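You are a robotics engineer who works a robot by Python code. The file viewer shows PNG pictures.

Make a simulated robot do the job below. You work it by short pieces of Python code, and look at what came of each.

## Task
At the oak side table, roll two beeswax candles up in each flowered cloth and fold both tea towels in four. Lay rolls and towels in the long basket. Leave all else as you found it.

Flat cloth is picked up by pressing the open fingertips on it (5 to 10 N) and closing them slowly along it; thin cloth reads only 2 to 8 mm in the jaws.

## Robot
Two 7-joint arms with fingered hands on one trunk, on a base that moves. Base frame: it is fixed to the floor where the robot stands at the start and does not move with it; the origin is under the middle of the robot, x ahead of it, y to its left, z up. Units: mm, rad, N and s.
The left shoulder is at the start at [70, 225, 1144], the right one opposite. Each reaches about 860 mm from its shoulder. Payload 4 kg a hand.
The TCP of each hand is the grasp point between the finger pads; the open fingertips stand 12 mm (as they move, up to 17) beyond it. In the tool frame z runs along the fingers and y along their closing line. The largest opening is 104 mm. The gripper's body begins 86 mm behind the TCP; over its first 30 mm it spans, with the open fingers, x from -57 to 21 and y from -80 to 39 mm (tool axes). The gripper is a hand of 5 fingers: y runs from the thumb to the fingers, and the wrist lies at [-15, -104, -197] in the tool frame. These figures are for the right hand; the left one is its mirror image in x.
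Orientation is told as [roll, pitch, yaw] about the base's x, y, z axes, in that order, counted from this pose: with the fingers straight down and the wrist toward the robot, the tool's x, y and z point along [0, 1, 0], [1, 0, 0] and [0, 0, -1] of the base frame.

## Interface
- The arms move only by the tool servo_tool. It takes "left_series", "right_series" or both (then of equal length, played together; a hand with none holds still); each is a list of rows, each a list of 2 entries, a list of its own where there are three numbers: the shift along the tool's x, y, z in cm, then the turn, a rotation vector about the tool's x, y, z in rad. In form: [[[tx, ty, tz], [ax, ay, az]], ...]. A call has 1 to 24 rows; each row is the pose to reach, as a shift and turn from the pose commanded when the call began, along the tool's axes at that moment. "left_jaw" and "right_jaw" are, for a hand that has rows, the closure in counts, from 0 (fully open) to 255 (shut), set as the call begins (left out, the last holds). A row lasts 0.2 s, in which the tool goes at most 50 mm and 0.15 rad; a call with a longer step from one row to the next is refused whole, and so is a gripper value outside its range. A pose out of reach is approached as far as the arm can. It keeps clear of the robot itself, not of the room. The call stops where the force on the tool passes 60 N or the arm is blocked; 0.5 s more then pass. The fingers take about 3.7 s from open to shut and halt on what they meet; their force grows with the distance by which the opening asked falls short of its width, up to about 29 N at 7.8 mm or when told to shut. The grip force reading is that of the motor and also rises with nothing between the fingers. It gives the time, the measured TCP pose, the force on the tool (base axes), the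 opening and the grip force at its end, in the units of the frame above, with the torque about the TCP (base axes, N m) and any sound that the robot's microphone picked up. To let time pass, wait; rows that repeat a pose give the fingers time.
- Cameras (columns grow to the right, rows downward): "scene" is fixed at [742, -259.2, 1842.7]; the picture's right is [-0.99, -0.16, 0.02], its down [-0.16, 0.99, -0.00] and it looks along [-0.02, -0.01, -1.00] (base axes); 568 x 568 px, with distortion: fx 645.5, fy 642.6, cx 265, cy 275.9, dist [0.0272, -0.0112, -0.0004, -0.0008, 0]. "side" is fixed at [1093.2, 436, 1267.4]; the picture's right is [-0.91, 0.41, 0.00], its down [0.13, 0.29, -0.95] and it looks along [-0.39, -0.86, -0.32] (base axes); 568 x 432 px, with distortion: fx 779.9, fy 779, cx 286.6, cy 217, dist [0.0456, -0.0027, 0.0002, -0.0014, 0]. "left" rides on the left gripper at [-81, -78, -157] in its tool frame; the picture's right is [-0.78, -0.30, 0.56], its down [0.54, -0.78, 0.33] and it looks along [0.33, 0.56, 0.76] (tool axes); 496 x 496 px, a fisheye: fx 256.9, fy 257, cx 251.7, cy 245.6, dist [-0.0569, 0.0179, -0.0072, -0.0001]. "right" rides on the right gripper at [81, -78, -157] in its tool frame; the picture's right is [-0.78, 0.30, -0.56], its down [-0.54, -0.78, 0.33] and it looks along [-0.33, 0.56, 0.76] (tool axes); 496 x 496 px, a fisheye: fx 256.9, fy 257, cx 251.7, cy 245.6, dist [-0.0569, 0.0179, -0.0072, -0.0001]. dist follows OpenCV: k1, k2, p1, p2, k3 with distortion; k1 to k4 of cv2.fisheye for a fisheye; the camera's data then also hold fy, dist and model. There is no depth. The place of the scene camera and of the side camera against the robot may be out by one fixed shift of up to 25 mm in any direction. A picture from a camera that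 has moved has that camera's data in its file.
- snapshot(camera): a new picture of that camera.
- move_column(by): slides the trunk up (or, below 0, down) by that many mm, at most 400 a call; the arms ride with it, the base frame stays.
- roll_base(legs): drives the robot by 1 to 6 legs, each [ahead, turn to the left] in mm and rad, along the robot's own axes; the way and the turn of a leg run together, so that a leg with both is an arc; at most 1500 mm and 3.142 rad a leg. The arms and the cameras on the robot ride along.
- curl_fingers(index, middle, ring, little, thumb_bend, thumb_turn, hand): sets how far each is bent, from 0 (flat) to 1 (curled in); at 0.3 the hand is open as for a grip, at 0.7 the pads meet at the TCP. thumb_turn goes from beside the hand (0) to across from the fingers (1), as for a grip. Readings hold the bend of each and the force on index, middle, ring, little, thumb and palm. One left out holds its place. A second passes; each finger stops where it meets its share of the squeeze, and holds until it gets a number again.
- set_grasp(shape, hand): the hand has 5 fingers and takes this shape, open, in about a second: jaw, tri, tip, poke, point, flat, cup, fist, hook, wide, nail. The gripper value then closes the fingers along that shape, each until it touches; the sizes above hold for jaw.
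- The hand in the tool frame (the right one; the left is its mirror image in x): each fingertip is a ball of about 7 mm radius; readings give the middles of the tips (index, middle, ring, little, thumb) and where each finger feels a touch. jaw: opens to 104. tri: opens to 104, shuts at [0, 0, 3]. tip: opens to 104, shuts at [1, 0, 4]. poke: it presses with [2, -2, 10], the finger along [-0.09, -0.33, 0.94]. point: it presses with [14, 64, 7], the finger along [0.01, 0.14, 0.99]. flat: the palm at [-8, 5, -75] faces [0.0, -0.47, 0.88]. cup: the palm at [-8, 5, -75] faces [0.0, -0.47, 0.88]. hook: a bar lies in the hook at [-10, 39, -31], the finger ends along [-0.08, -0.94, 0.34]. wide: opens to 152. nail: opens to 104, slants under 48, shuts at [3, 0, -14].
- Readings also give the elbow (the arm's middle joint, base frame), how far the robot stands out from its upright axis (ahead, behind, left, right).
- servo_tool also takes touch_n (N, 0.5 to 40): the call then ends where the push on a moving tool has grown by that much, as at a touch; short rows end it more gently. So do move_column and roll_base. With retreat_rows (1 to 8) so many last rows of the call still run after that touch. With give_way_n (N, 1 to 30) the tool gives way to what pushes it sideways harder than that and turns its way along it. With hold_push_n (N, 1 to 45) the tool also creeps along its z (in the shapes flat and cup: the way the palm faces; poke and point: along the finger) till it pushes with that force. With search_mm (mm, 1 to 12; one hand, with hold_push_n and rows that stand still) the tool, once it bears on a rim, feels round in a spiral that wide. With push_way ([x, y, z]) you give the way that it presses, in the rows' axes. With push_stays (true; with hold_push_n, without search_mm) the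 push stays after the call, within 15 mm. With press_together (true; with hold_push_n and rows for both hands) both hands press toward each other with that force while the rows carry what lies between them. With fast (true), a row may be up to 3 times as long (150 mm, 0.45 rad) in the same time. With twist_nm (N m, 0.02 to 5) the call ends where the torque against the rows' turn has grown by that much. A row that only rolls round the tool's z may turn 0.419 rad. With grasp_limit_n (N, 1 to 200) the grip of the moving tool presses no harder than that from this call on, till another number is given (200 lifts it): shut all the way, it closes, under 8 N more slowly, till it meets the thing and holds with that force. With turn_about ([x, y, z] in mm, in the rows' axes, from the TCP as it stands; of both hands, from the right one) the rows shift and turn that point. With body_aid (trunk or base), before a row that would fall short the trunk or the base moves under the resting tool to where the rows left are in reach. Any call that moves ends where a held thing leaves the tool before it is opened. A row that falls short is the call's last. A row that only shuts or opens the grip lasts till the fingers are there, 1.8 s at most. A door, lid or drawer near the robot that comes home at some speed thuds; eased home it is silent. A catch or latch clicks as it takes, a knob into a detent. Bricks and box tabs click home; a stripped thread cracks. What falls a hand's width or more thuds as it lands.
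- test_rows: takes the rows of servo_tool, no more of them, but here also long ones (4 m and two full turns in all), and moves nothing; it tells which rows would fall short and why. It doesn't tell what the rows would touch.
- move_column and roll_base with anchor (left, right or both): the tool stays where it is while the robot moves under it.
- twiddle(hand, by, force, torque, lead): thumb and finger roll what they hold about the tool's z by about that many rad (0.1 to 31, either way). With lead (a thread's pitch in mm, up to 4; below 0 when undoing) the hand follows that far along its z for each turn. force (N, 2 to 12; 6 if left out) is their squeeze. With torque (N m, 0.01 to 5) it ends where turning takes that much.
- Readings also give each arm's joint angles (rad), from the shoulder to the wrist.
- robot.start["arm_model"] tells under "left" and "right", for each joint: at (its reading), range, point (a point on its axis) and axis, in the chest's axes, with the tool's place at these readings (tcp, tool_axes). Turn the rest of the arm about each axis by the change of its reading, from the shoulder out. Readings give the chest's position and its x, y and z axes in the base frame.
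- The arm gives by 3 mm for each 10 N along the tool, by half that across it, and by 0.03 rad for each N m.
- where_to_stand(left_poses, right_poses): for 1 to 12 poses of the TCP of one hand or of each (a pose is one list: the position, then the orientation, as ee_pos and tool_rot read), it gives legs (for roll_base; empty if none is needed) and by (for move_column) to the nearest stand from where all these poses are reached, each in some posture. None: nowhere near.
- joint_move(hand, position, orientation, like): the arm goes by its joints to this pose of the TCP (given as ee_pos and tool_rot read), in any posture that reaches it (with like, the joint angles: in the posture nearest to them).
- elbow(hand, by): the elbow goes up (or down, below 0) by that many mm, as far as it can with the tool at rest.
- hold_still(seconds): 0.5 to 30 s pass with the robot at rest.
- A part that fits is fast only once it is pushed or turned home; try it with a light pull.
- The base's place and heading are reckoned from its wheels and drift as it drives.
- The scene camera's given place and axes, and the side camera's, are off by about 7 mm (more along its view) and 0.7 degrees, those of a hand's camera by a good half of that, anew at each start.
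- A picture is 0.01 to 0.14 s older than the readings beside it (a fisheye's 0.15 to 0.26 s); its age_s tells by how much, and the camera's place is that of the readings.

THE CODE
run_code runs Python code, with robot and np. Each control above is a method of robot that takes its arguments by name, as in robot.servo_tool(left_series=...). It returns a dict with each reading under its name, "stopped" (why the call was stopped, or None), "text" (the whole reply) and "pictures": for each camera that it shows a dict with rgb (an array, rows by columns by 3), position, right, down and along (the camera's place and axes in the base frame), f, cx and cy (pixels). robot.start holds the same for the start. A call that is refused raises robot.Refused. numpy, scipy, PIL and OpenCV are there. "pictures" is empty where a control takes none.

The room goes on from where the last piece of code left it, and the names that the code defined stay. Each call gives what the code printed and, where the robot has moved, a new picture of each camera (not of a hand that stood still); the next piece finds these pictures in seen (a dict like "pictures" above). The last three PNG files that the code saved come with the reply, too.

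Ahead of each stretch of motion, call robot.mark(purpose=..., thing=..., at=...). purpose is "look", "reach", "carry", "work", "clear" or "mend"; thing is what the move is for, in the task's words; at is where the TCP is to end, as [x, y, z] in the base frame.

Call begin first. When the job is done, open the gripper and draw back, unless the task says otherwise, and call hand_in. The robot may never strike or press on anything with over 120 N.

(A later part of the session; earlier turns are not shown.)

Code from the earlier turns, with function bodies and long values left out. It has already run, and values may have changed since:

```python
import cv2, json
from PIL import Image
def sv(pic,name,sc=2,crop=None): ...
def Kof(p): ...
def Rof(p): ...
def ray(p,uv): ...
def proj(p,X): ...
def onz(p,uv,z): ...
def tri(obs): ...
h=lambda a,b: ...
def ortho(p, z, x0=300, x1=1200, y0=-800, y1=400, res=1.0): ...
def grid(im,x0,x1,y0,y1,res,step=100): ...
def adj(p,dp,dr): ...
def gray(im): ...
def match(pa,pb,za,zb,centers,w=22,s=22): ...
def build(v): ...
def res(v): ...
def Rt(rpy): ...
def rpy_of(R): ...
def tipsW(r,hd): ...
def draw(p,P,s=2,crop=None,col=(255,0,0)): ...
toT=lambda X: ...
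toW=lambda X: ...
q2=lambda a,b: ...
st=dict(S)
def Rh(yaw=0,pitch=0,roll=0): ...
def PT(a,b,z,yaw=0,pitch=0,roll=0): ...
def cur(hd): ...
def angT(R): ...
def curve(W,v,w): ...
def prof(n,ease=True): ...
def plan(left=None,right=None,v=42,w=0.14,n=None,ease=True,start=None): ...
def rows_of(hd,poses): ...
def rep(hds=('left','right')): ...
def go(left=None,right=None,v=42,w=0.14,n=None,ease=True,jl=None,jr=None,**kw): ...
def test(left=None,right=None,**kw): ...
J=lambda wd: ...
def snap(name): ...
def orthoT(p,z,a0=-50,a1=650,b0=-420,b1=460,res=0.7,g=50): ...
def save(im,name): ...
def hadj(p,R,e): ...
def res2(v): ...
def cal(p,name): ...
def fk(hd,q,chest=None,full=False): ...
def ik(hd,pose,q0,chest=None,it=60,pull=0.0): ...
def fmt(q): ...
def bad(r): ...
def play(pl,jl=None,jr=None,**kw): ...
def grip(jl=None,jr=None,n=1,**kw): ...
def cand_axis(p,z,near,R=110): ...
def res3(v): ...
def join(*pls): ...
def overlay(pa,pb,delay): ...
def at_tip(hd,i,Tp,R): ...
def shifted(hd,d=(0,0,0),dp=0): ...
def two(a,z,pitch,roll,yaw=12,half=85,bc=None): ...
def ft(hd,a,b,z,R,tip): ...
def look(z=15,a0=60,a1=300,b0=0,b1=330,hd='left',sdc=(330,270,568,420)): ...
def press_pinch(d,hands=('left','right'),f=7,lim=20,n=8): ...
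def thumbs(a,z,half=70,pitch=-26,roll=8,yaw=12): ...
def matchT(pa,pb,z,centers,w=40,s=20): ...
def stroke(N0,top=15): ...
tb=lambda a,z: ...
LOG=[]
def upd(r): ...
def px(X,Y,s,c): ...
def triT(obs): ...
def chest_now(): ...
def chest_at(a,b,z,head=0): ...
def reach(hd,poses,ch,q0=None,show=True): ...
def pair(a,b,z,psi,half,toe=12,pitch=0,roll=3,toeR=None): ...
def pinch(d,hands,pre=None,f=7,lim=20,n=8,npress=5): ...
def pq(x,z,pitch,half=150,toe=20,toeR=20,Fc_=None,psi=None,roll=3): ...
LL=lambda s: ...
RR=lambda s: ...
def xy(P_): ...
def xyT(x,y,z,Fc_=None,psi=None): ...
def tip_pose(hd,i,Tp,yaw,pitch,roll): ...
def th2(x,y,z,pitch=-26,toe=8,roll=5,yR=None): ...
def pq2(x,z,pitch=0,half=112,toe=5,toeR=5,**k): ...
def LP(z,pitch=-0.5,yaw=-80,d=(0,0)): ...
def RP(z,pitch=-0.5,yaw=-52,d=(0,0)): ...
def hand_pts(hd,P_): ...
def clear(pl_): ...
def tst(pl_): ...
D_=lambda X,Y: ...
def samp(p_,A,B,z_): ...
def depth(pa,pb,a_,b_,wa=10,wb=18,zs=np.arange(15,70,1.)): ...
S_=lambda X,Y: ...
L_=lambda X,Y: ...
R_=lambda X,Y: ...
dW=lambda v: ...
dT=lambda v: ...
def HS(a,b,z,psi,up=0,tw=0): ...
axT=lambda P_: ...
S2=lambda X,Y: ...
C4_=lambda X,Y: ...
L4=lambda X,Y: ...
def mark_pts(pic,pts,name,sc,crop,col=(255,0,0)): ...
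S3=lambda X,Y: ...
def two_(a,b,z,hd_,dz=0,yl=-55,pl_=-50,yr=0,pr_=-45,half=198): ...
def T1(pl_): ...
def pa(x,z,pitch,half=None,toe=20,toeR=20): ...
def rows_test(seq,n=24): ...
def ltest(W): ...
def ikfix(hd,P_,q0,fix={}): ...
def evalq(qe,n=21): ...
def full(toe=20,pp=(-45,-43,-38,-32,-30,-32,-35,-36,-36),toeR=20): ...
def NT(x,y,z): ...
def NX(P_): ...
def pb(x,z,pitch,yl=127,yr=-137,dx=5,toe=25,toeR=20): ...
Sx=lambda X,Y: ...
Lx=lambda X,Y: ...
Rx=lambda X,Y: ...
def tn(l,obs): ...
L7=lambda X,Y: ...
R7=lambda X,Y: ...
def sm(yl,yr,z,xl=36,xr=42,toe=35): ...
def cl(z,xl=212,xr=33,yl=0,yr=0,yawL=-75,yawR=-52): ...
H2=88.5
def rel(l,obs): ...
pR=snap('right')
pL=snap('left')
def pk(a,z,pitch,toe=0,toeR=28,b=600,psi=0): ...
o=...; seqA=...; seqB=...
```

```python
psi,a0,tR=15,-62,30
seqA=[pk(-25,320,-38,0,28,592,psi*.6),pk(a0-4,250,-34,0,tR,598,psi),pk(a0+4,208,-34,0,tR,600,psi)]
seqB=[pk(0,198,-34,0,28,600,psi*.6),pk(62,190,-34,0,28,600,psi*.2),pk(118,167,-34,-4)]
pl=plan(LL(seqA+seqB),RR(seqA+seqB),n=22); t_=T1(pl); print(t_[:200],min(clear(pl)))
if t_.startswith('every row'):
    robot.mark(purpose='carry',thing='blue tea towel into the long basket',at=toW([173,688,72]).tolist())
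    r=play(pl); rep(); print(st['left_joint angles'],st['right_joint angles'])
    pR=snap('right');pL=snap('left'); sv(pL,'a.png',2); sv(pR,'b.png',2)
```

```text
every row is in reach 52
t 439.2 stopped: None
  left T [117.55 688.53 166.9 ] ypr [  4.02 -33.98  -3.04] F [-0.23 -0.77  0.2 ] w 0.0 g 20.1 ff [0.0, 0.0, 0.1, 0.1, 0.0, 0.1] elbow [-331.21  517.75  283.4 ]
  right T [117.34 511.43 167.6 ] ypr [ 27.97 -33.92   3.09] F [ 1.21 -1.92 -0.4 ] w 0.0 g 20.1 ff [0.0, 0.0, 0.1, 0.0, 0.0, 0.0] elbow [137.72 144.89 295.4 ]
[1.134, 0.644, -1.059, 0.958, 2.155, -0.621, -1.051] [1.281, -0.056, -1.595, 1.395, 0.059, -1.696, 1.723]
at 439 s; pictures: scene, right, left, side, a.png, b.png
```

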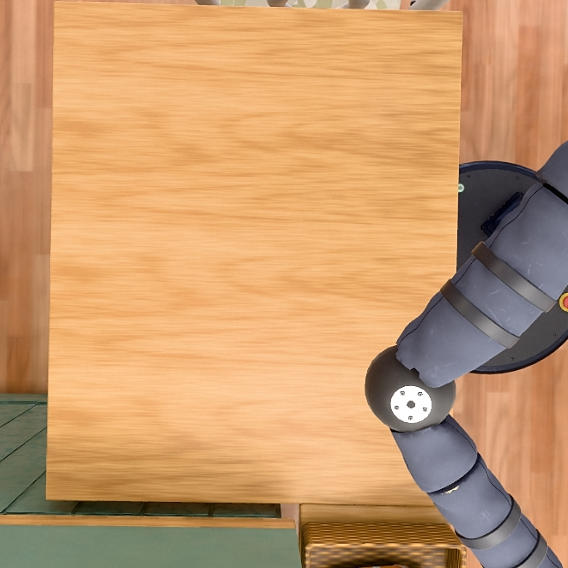

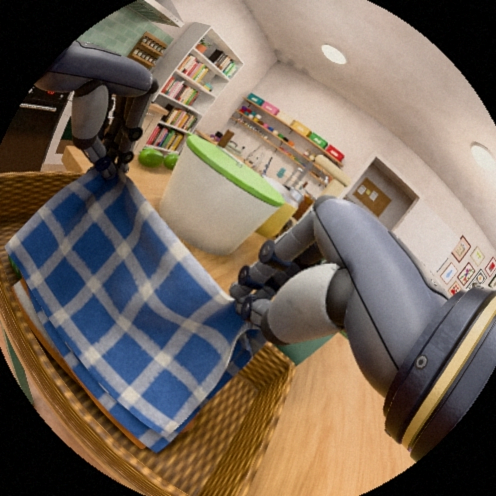

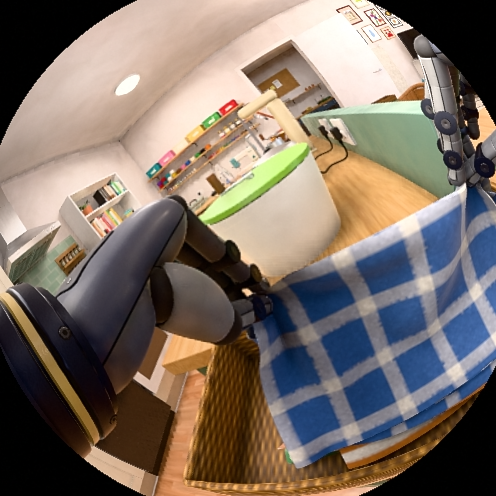

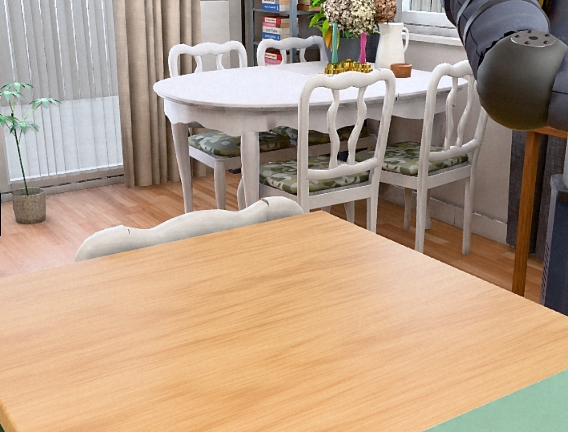

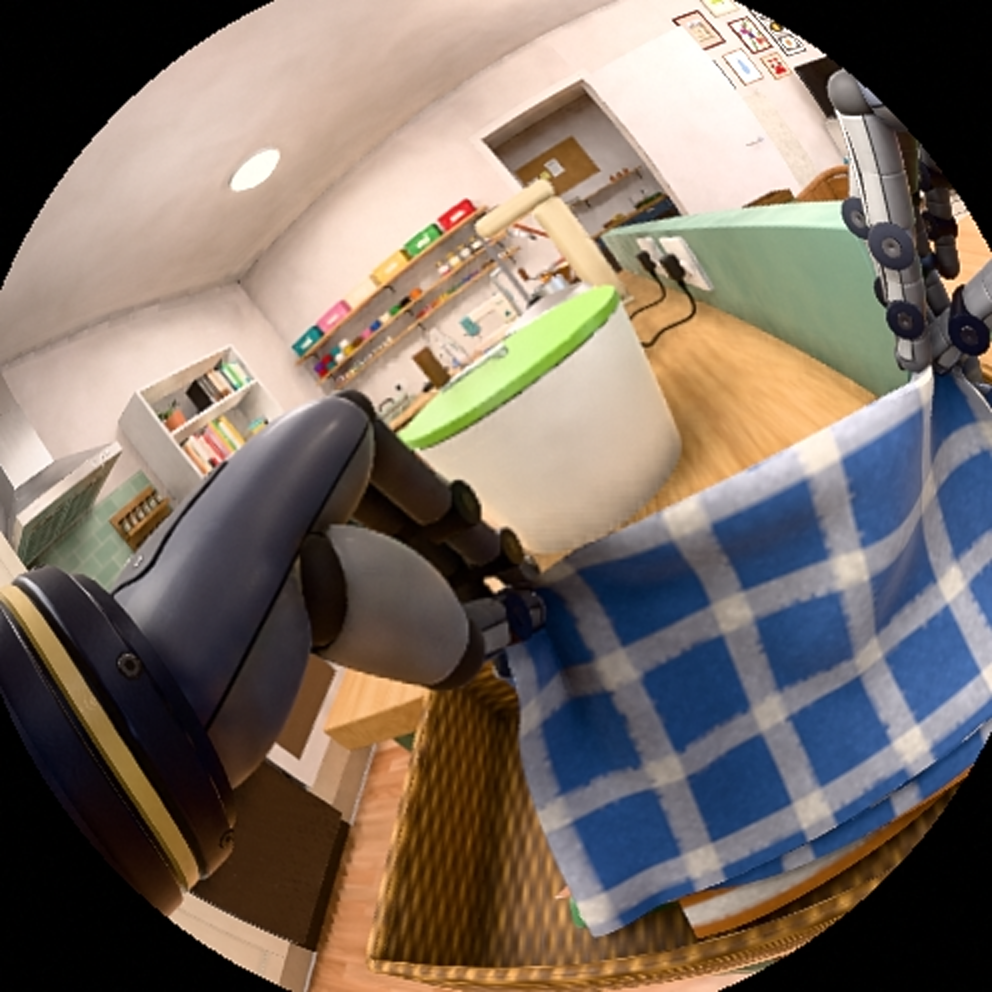

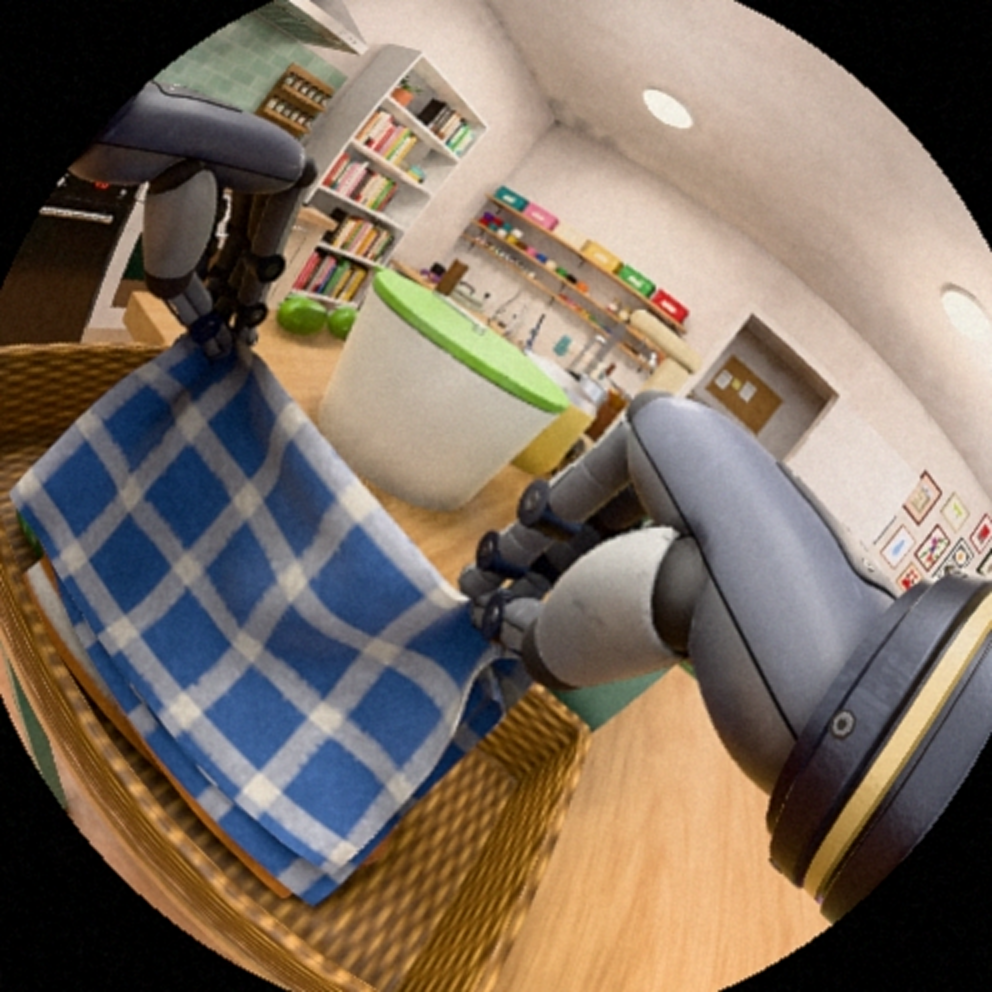

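```python
print('left corner',triT([(pL,S2(598,936)),(pR,S2(12,495))]))
print('s1 x 302',triT([(pL,S2(703,866)),(pR,S2(68,556))]))
print('s1 x 398',triT([(pL,S2(908,750)),(pR,S2(190,722))]))
save(np.hstack([orthoT(pL,48,-40,240,400,830,.65,20),orthoT(pR,48,-40,240,400,830,.65,20)]),'a.png')
```

```text
left corner (array([ 14.1, 713.9,  49.7]), [2.0, 2.0])
s1 x 302 (array([ 38.3, 668.6,  44.2]), [0.6, 0.6])
s1 x 398 (array([ 59.9, 570.1,  19.7]), [1.6, 1.6])
at 439 s; pictures: a.png
```

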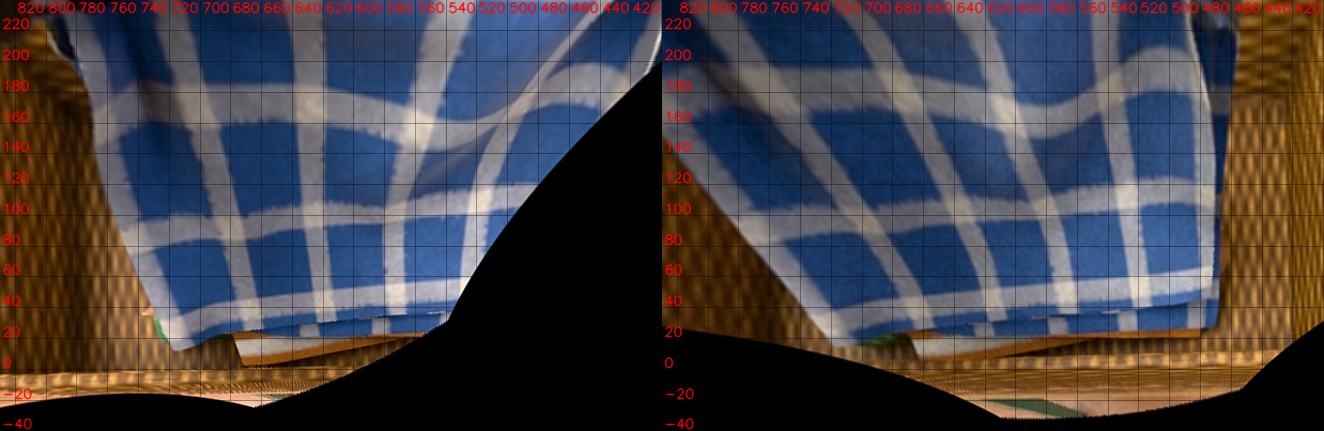

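```python
seq=[pk(153,122,-32,-7,26,601),pk(170,86,-29,-8,25,602),pk(174,68,-27,-8,24,602)]
pl=plan(LL(seq),RR(seq),n=9); t_=T1(pl); print(t_[:200],min(clear(pl)))
if t_.startswith('every row'):
    robot.mark(purpose='carry',thing='blue tea towel into the long basket',at=seq[-1][0][0].tolist())
    r=play(pl); rep()
    pR=snap('right');pL=snap('left'); sv(pL,'a.png',2); sv(pR,'b.png',2)
```

```text
every row is in reach 30
t 441.6 stopped: None
  left T [173.93 690.23  68.3 ] ypr [  7.92 -26.93  -2.92] F [-0.11 -0.69  0.  ] w 0.0 g 20.6 ff [0.0, 0.1, 0.0, 0.1, 0.0, 0.0] elbow [-218.81  473.41  271.4 ]
  right T [173.76 513.43  68.4 ] ypr [ 24.3  -27.27   2.81] F [1.49 1.69 0.9 ] w 0.0 g 19.8 ff [0.0, 0.1, 0.1, 0.0, 0.0, 0.1] elbow [129.74 133.   258.4 ]
at 442 s; pictures: scene, right, left, side, a.png, b.png
```

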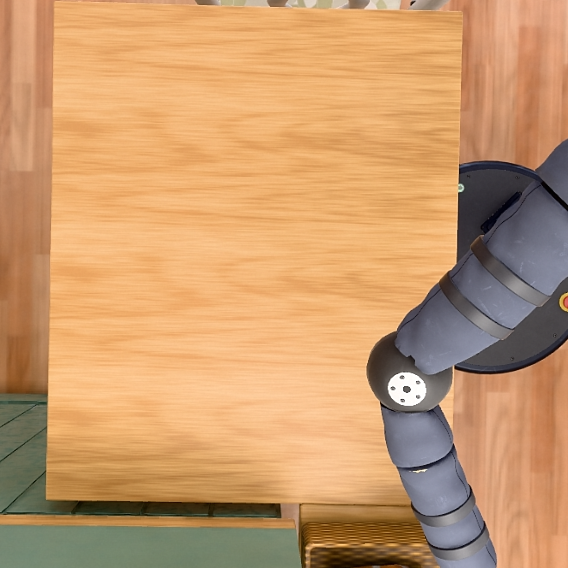

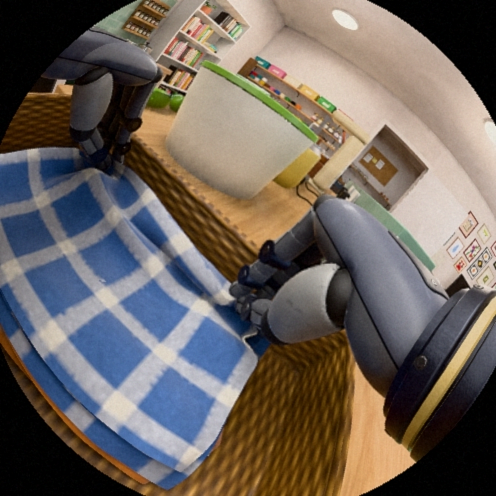

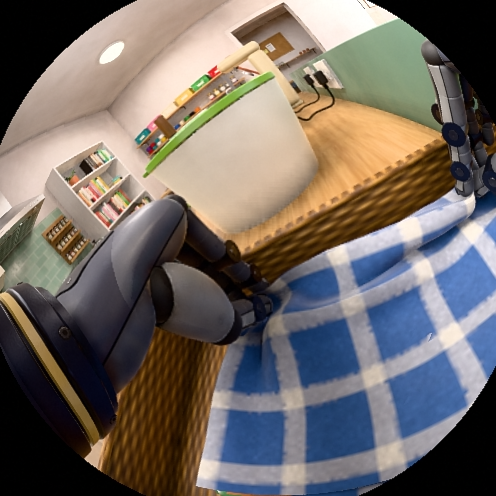

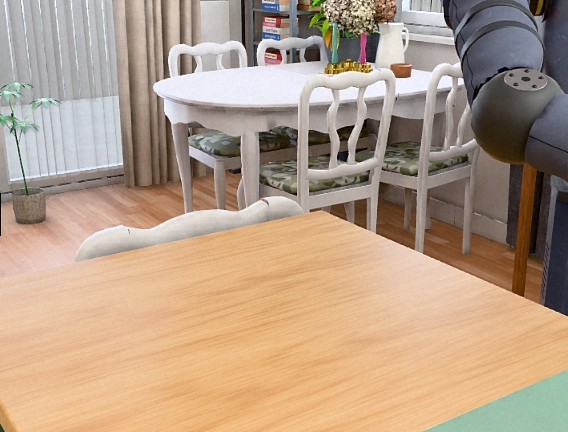

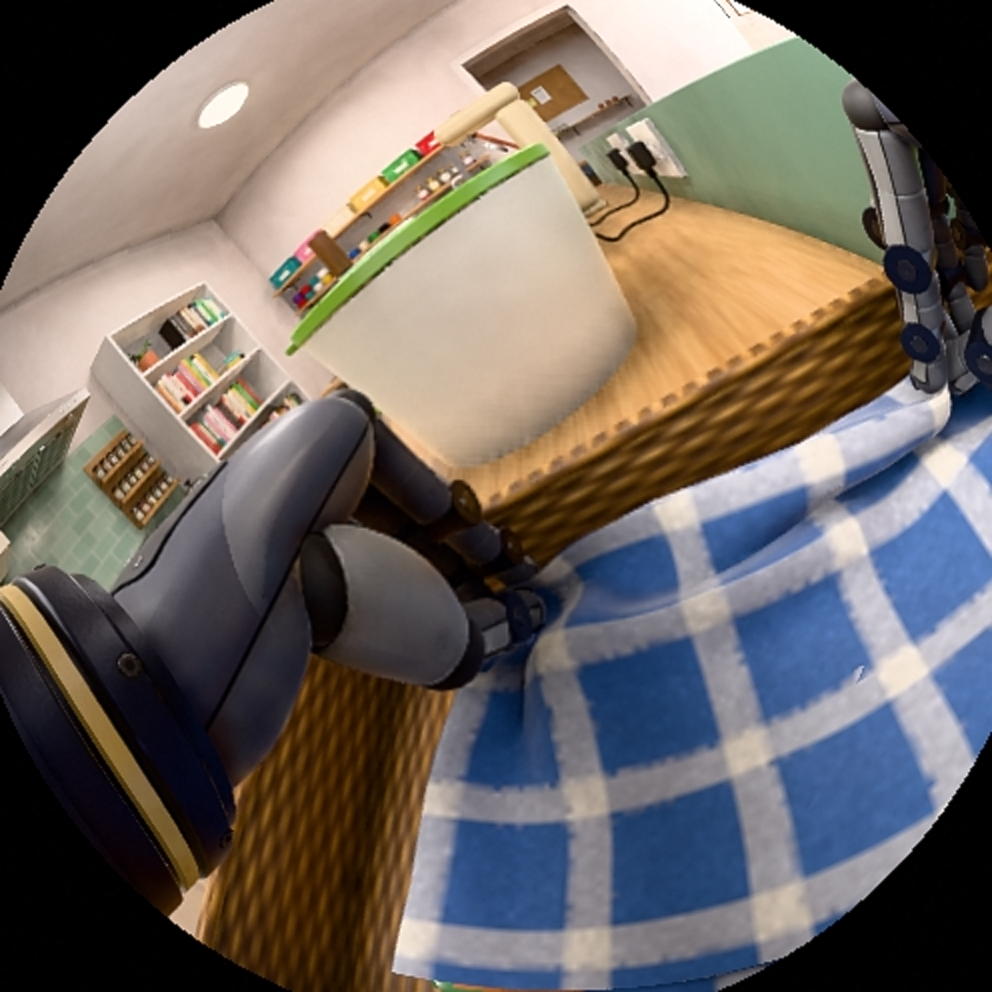

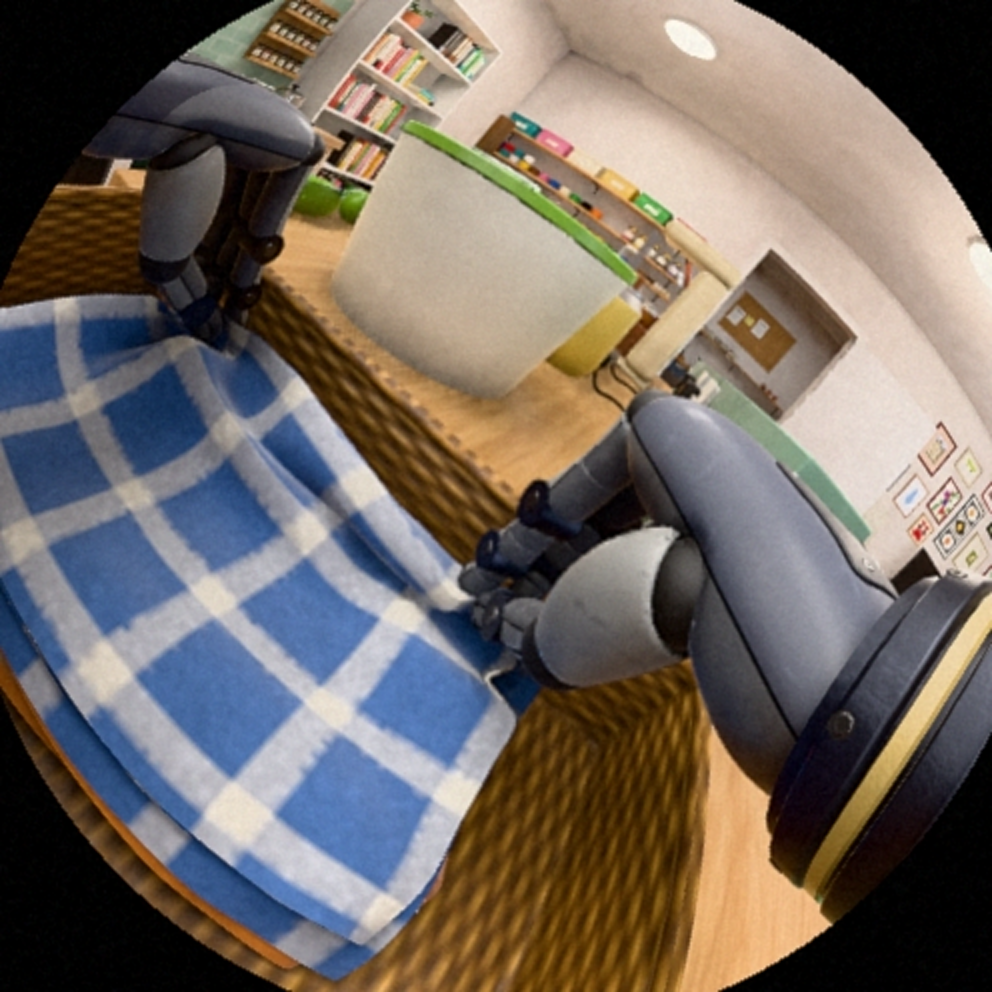

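```python
robot.mark(purpose='clear',thing='blue tea towel in the long basket',at=toW([70,700,270]).tolist())
r=grip(jl=J(24),jr=J(24))
seq=[pk(173,98,-27,-8,24,602),pk(140,170,-22,-5,26,600),pair(75,595,265,0,100,0,-12,3,28)]
pl=plan(LL(seq),RR(seq),n=11); t_=T1(pl); print(t_[:200],min(clear(pl)))
if t_.startswith('every row'):
    p1={k:v[:3] for k,v in pl.items()}
    r=play(pl); rep()
    pR=snap('right');pL=snap('left'); sv(pL,'a.png',2); sv(pR,'b.png',2)
    save(np.hstack([orthoT(pL,50,-40,260,390,840,.65,50),orthoT(pR,50,-40,260,390,840,.65,50)]),'c.png')
```

```text
every row is in reach 30
t 445.8 stopped: None
  left T [ 74.56 695.21 264.5 ] ypr [  0.01 -12.32  -3.21] F [ 0.35 -0.36  0.  ] w 22.7 g 0.0 ff [0.1, 0.0, 0.0, 0.0, 0.0, 0.1] elbow [-312.72  532.01  388.3 ]
  right T [ 75.78 495.4  265.2 ] ypr [ 28.03 -11.52   3.09] F [ 0.81 -0.64  0.4 ] w 25.7 g 0.1 ff [0.0, 0.0, 0.0, 0.1, 0.0, 0.1] elbow [144.4  154.96 419.4 ]
at 446 s; pictures: scene, right, left, side, a.png, b.png, c.png
```

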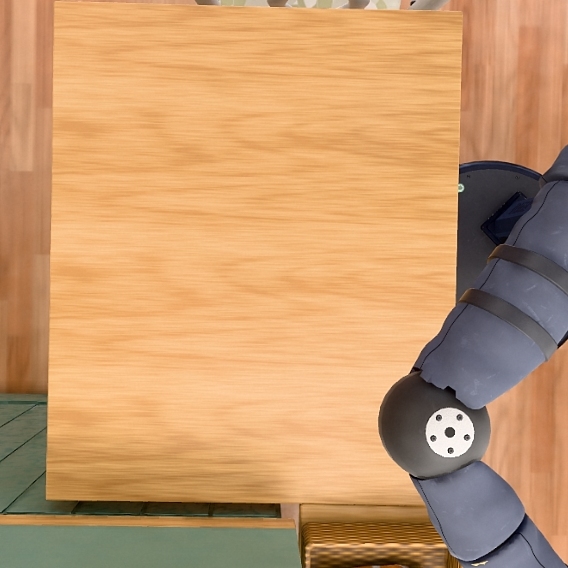

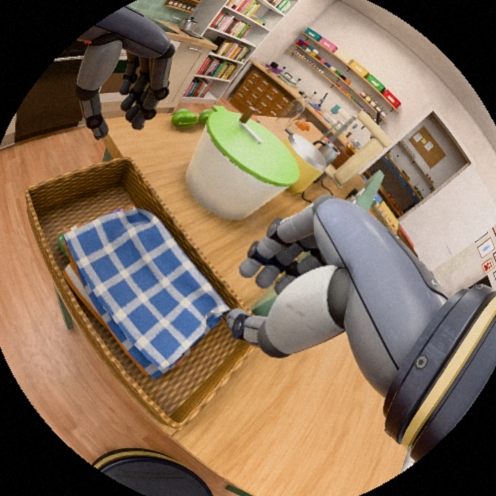

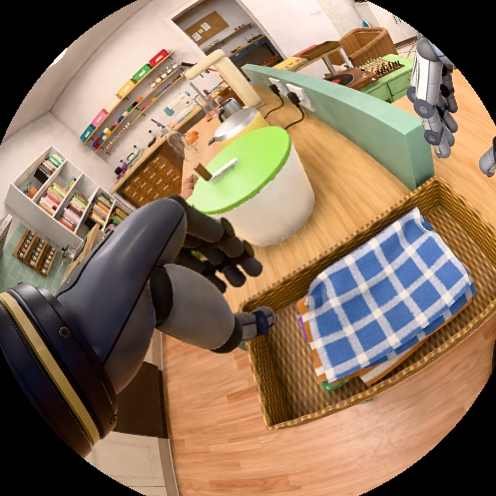

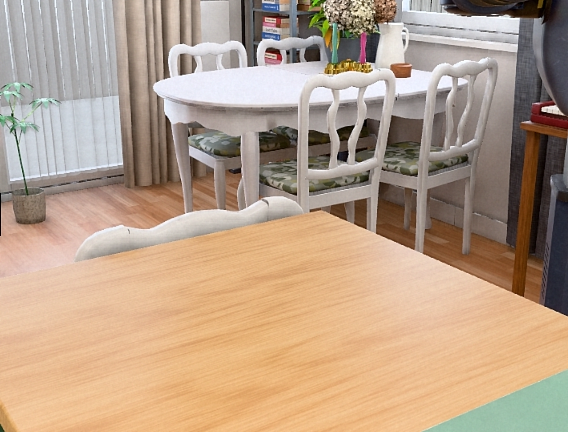

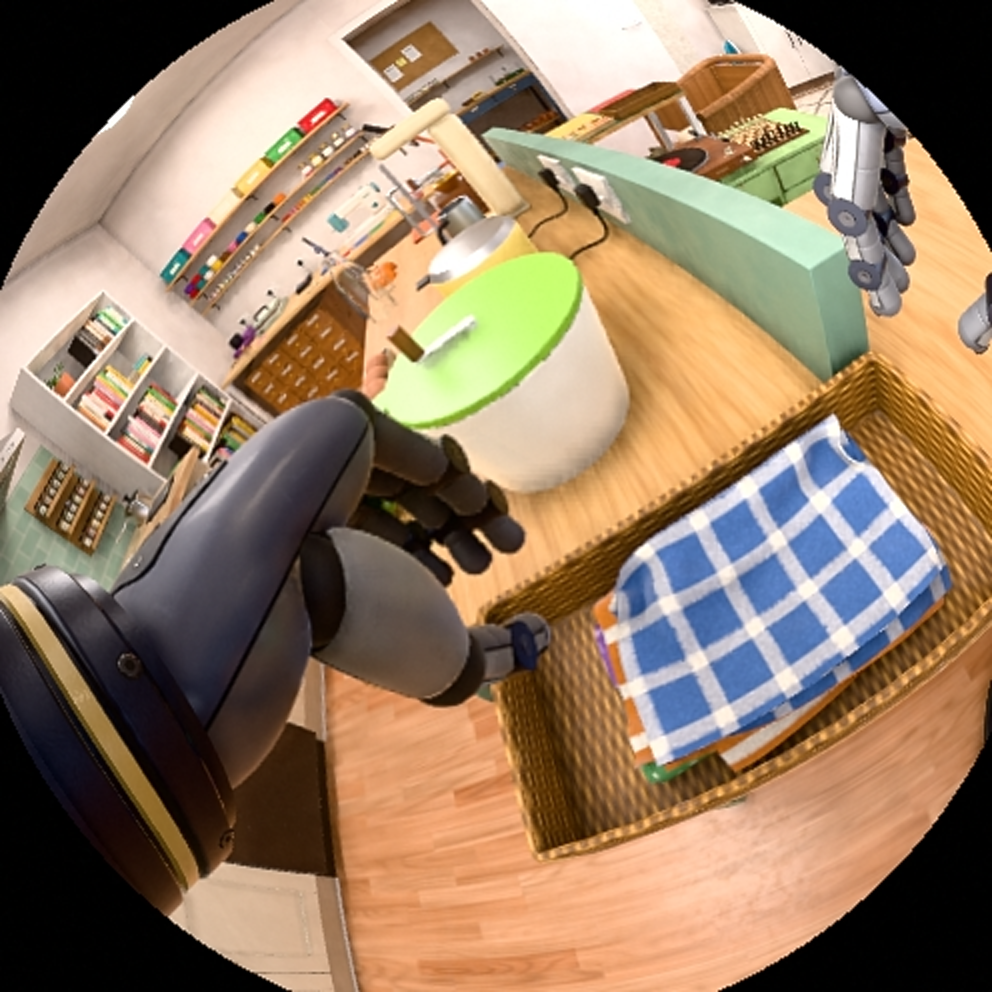

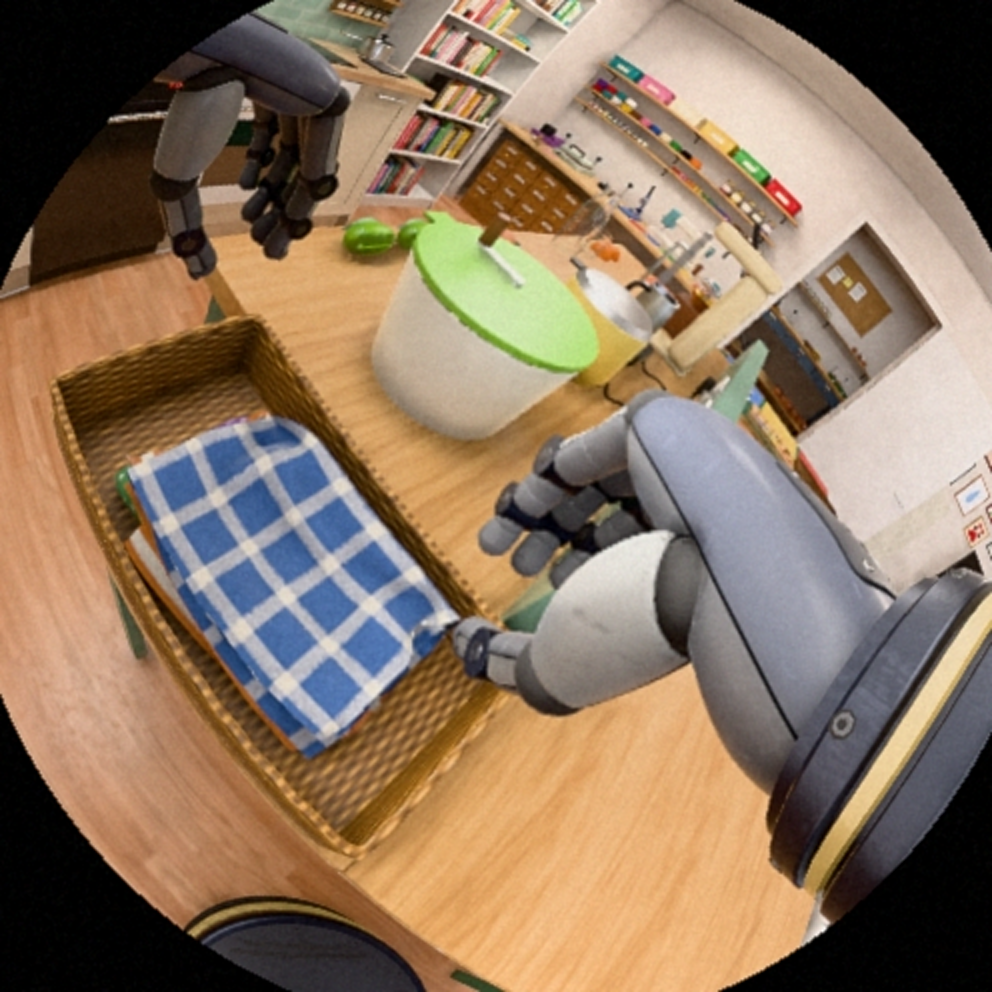

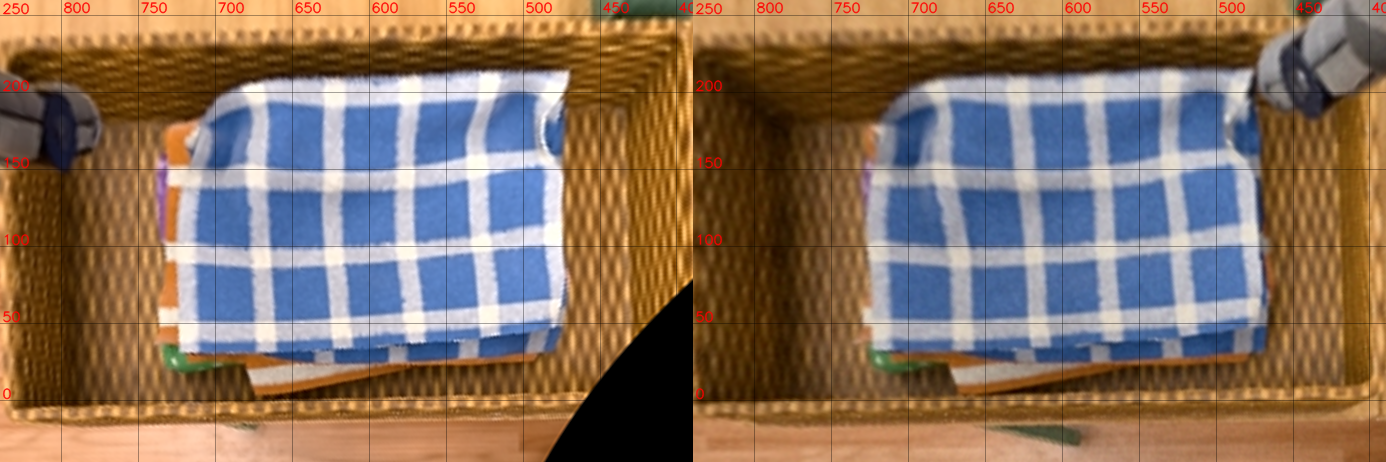

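```python
for nm,l,r_ in (('mid crossing',(722,584),(247,549)),('far right tip',(833,418),(452,618)),('near left corner',(657,763),(128,470)),('far fold',(700,512),(340,486)),('rim near-left',(538,857),(53,384)),('rim far-right',(868,352),(517,635))):
    print(nm,triT([(pL,S2(*l)),(pR,S2(*r_))]))
for a_,b_ in ((60,520),(60,690),(110,600),(170,520),(170,680),(190,600)):
    try: print(a_,b_,depth(pL,pR,a_,b_))
    except Exception as e: print(e); break
for t in LOG[-40:]:
    for l in t.split('\n'):
        if any(k in l.lower() for k in ('lean','sound','heard','thud','bump','struck','stopped')): print(l[:160])
p0=cal(robot.start['pictures']['scene'],'scene')
Image.fromarray(np.vstack([cv2.resize(np.ascontiguousarray(p['rgb'][470:568,230:520]),None,fx=4,fy=4,interpolation=cv2.INTER_CUBIC) for p in (p0,snap('scene'))])).save('a.png')
sv(pL,'b.png',5,(285,190,490,405)); sv(pR,'c.png',5,(45,190,245,390))
```

```text
mid crossing (array([111.6, 624.4,  55.9]), [21.3, 21.3])
far right tip (array([195.8, 481.9,  68.9]), [0.7, 0.7])
near left corner (array([ 34.3, 724. ,  46.5]), [0.2, 0.2])
far fold (array([180.7, 619. ,  80.5]), [2.6, 2.6])
rim near-left (array([ -9.2, 823.1,  64.7]), [1.1, 1.1])
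rim far-right (array([182.9, 447.3, 131.1]), [0.8, 0.8])
60 520 (np.float64(43.0), 0.942)
60 690 (np.float64(41.0), 0.927)
110 600 (np.float64(36.0), 0.971)
170 520 (np.float64(49.0), 0.97)
170 680 (np.float64(67.0), 0.976)
190 600 (np.float64(69.0), 0.979)
at 446 s; pictures: a.png, b.png, c.png
```

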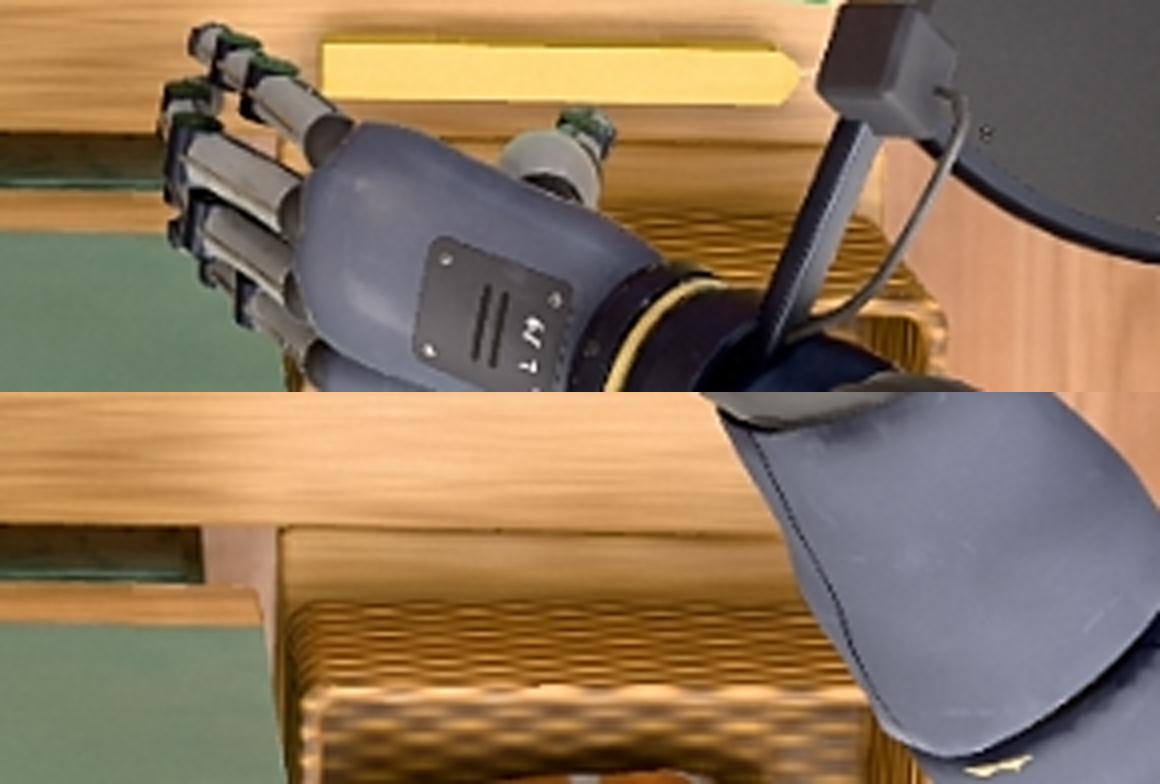

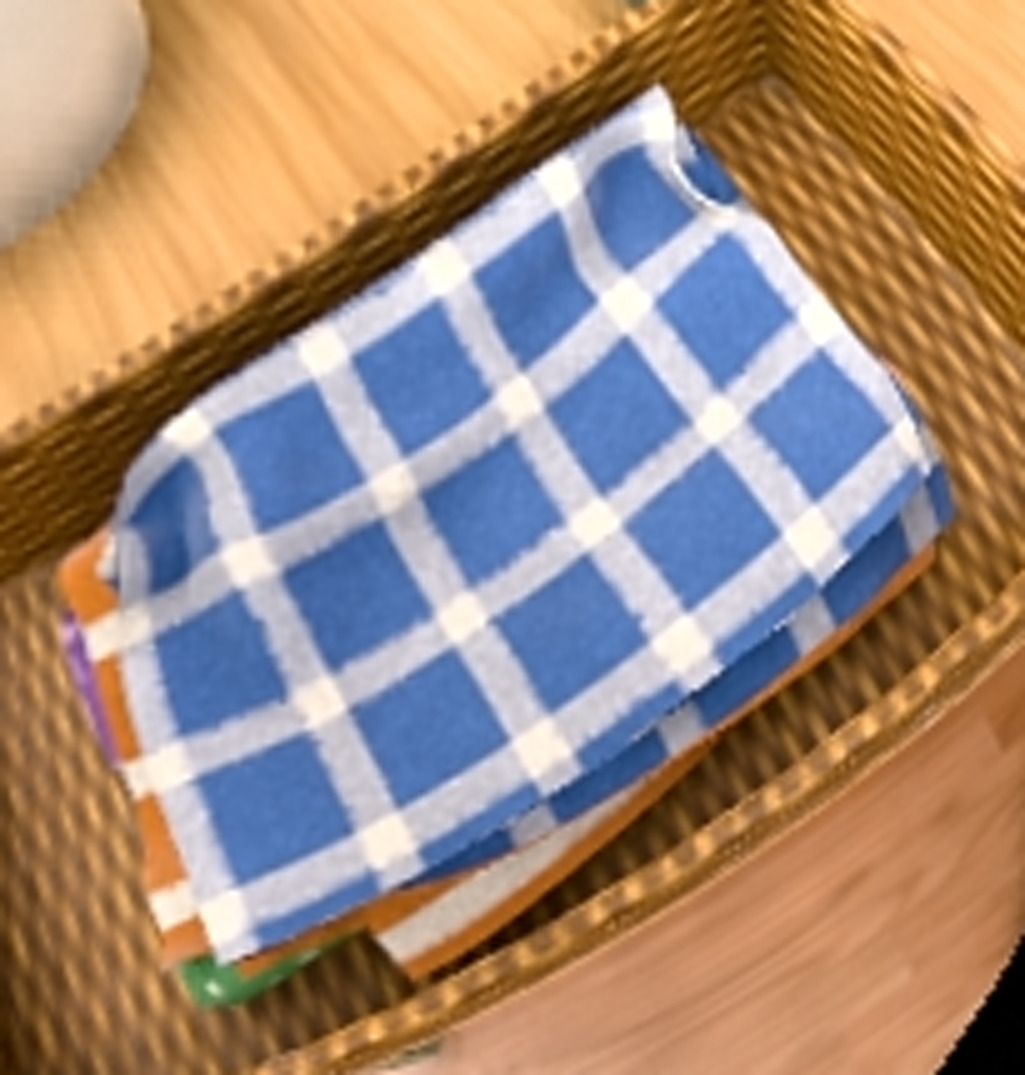

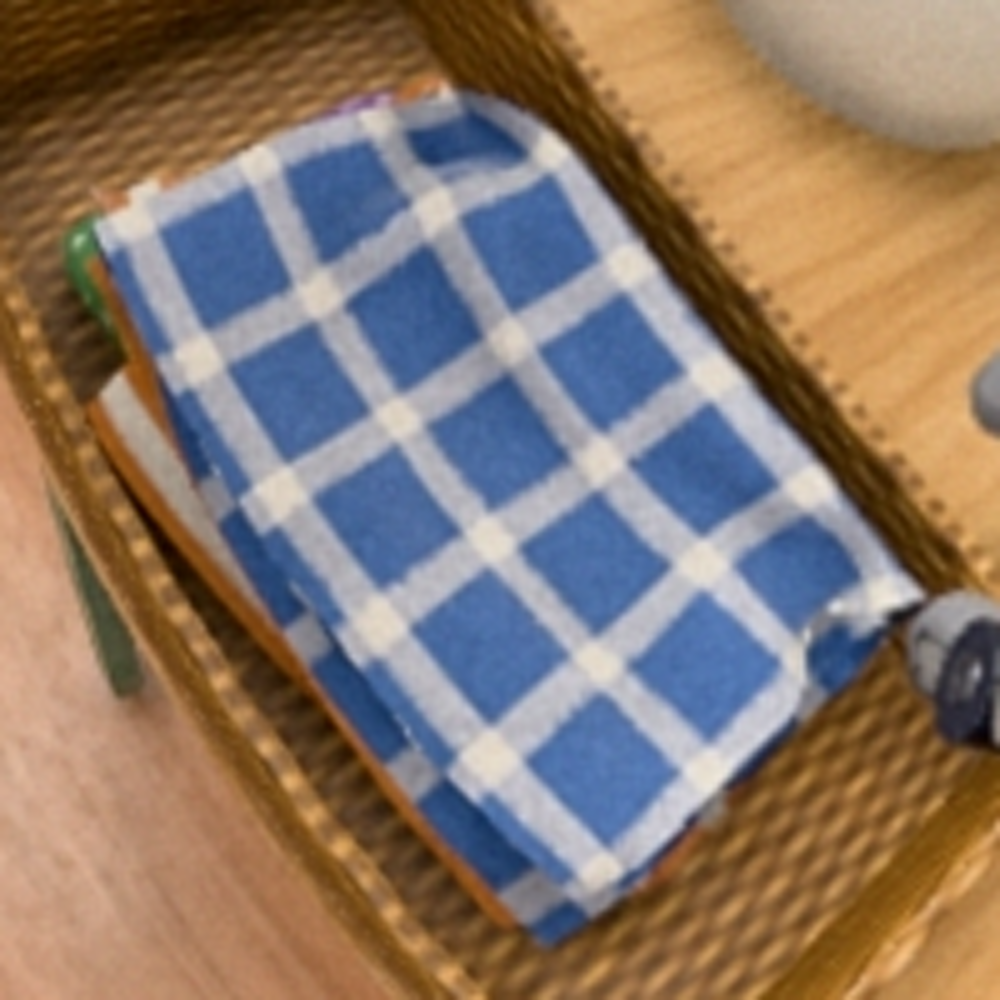

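```python
E_=pair(10,585,330,0,112,0,-15,3,28)
pl=plan([E_[0]],[E_[1]],n=10); t_=T1(pl); print(t_[:200],min(clear(pl)))
if t_.startswith('every row'):
    robot.mark(purpose='clear',thing='the long basket',at=E_[0][0].tolist())
    r=play(pl,jl=0,jr=0,grasp_limit_n=200); rep()
```

```text
every row is in reach 66
t 448.2 stopped: None
  left T [  9.71 697.49 330.7 ] ypr [  0.12 -14.9   -2.92] F [ 1.36  0.29 -0.7 ] w 101.2 g 0.1 ff [0.0, 0.1, 0.0, 0.0, 0.0, 0.0] elbow [-376.55  538.18  406.4 ]
  right T [  9.78 472.85 330.2 ] ypr [ 27.68 -15.01   3.21] F [ 1.45 -1.04 -0.6 ] w 98.0 g 0.1 ff [0.0, 0.0, 0.1, 0.0, 0.0, 0.0] elbow [107.71 159.83 497.4 ]
at 448 s; pictures: scene, right, left, side
```

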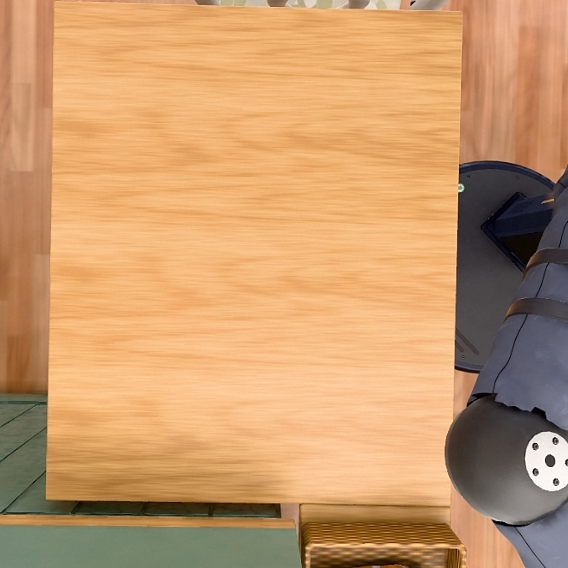

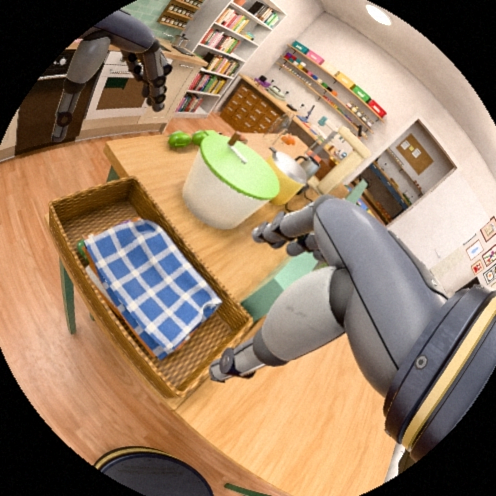

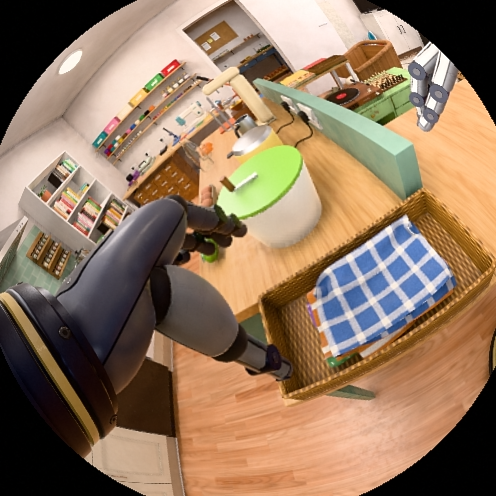

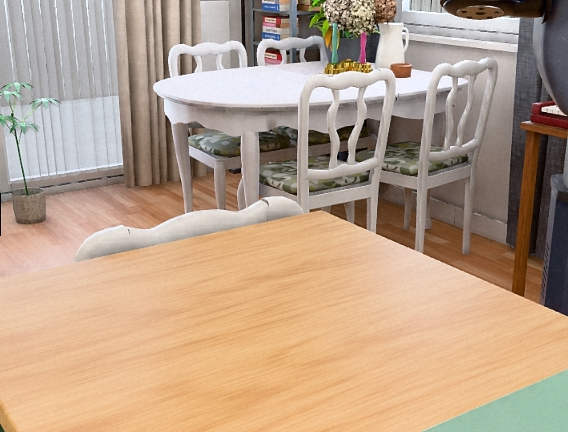

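Request:
hand_in()

```text
Handed in.
```

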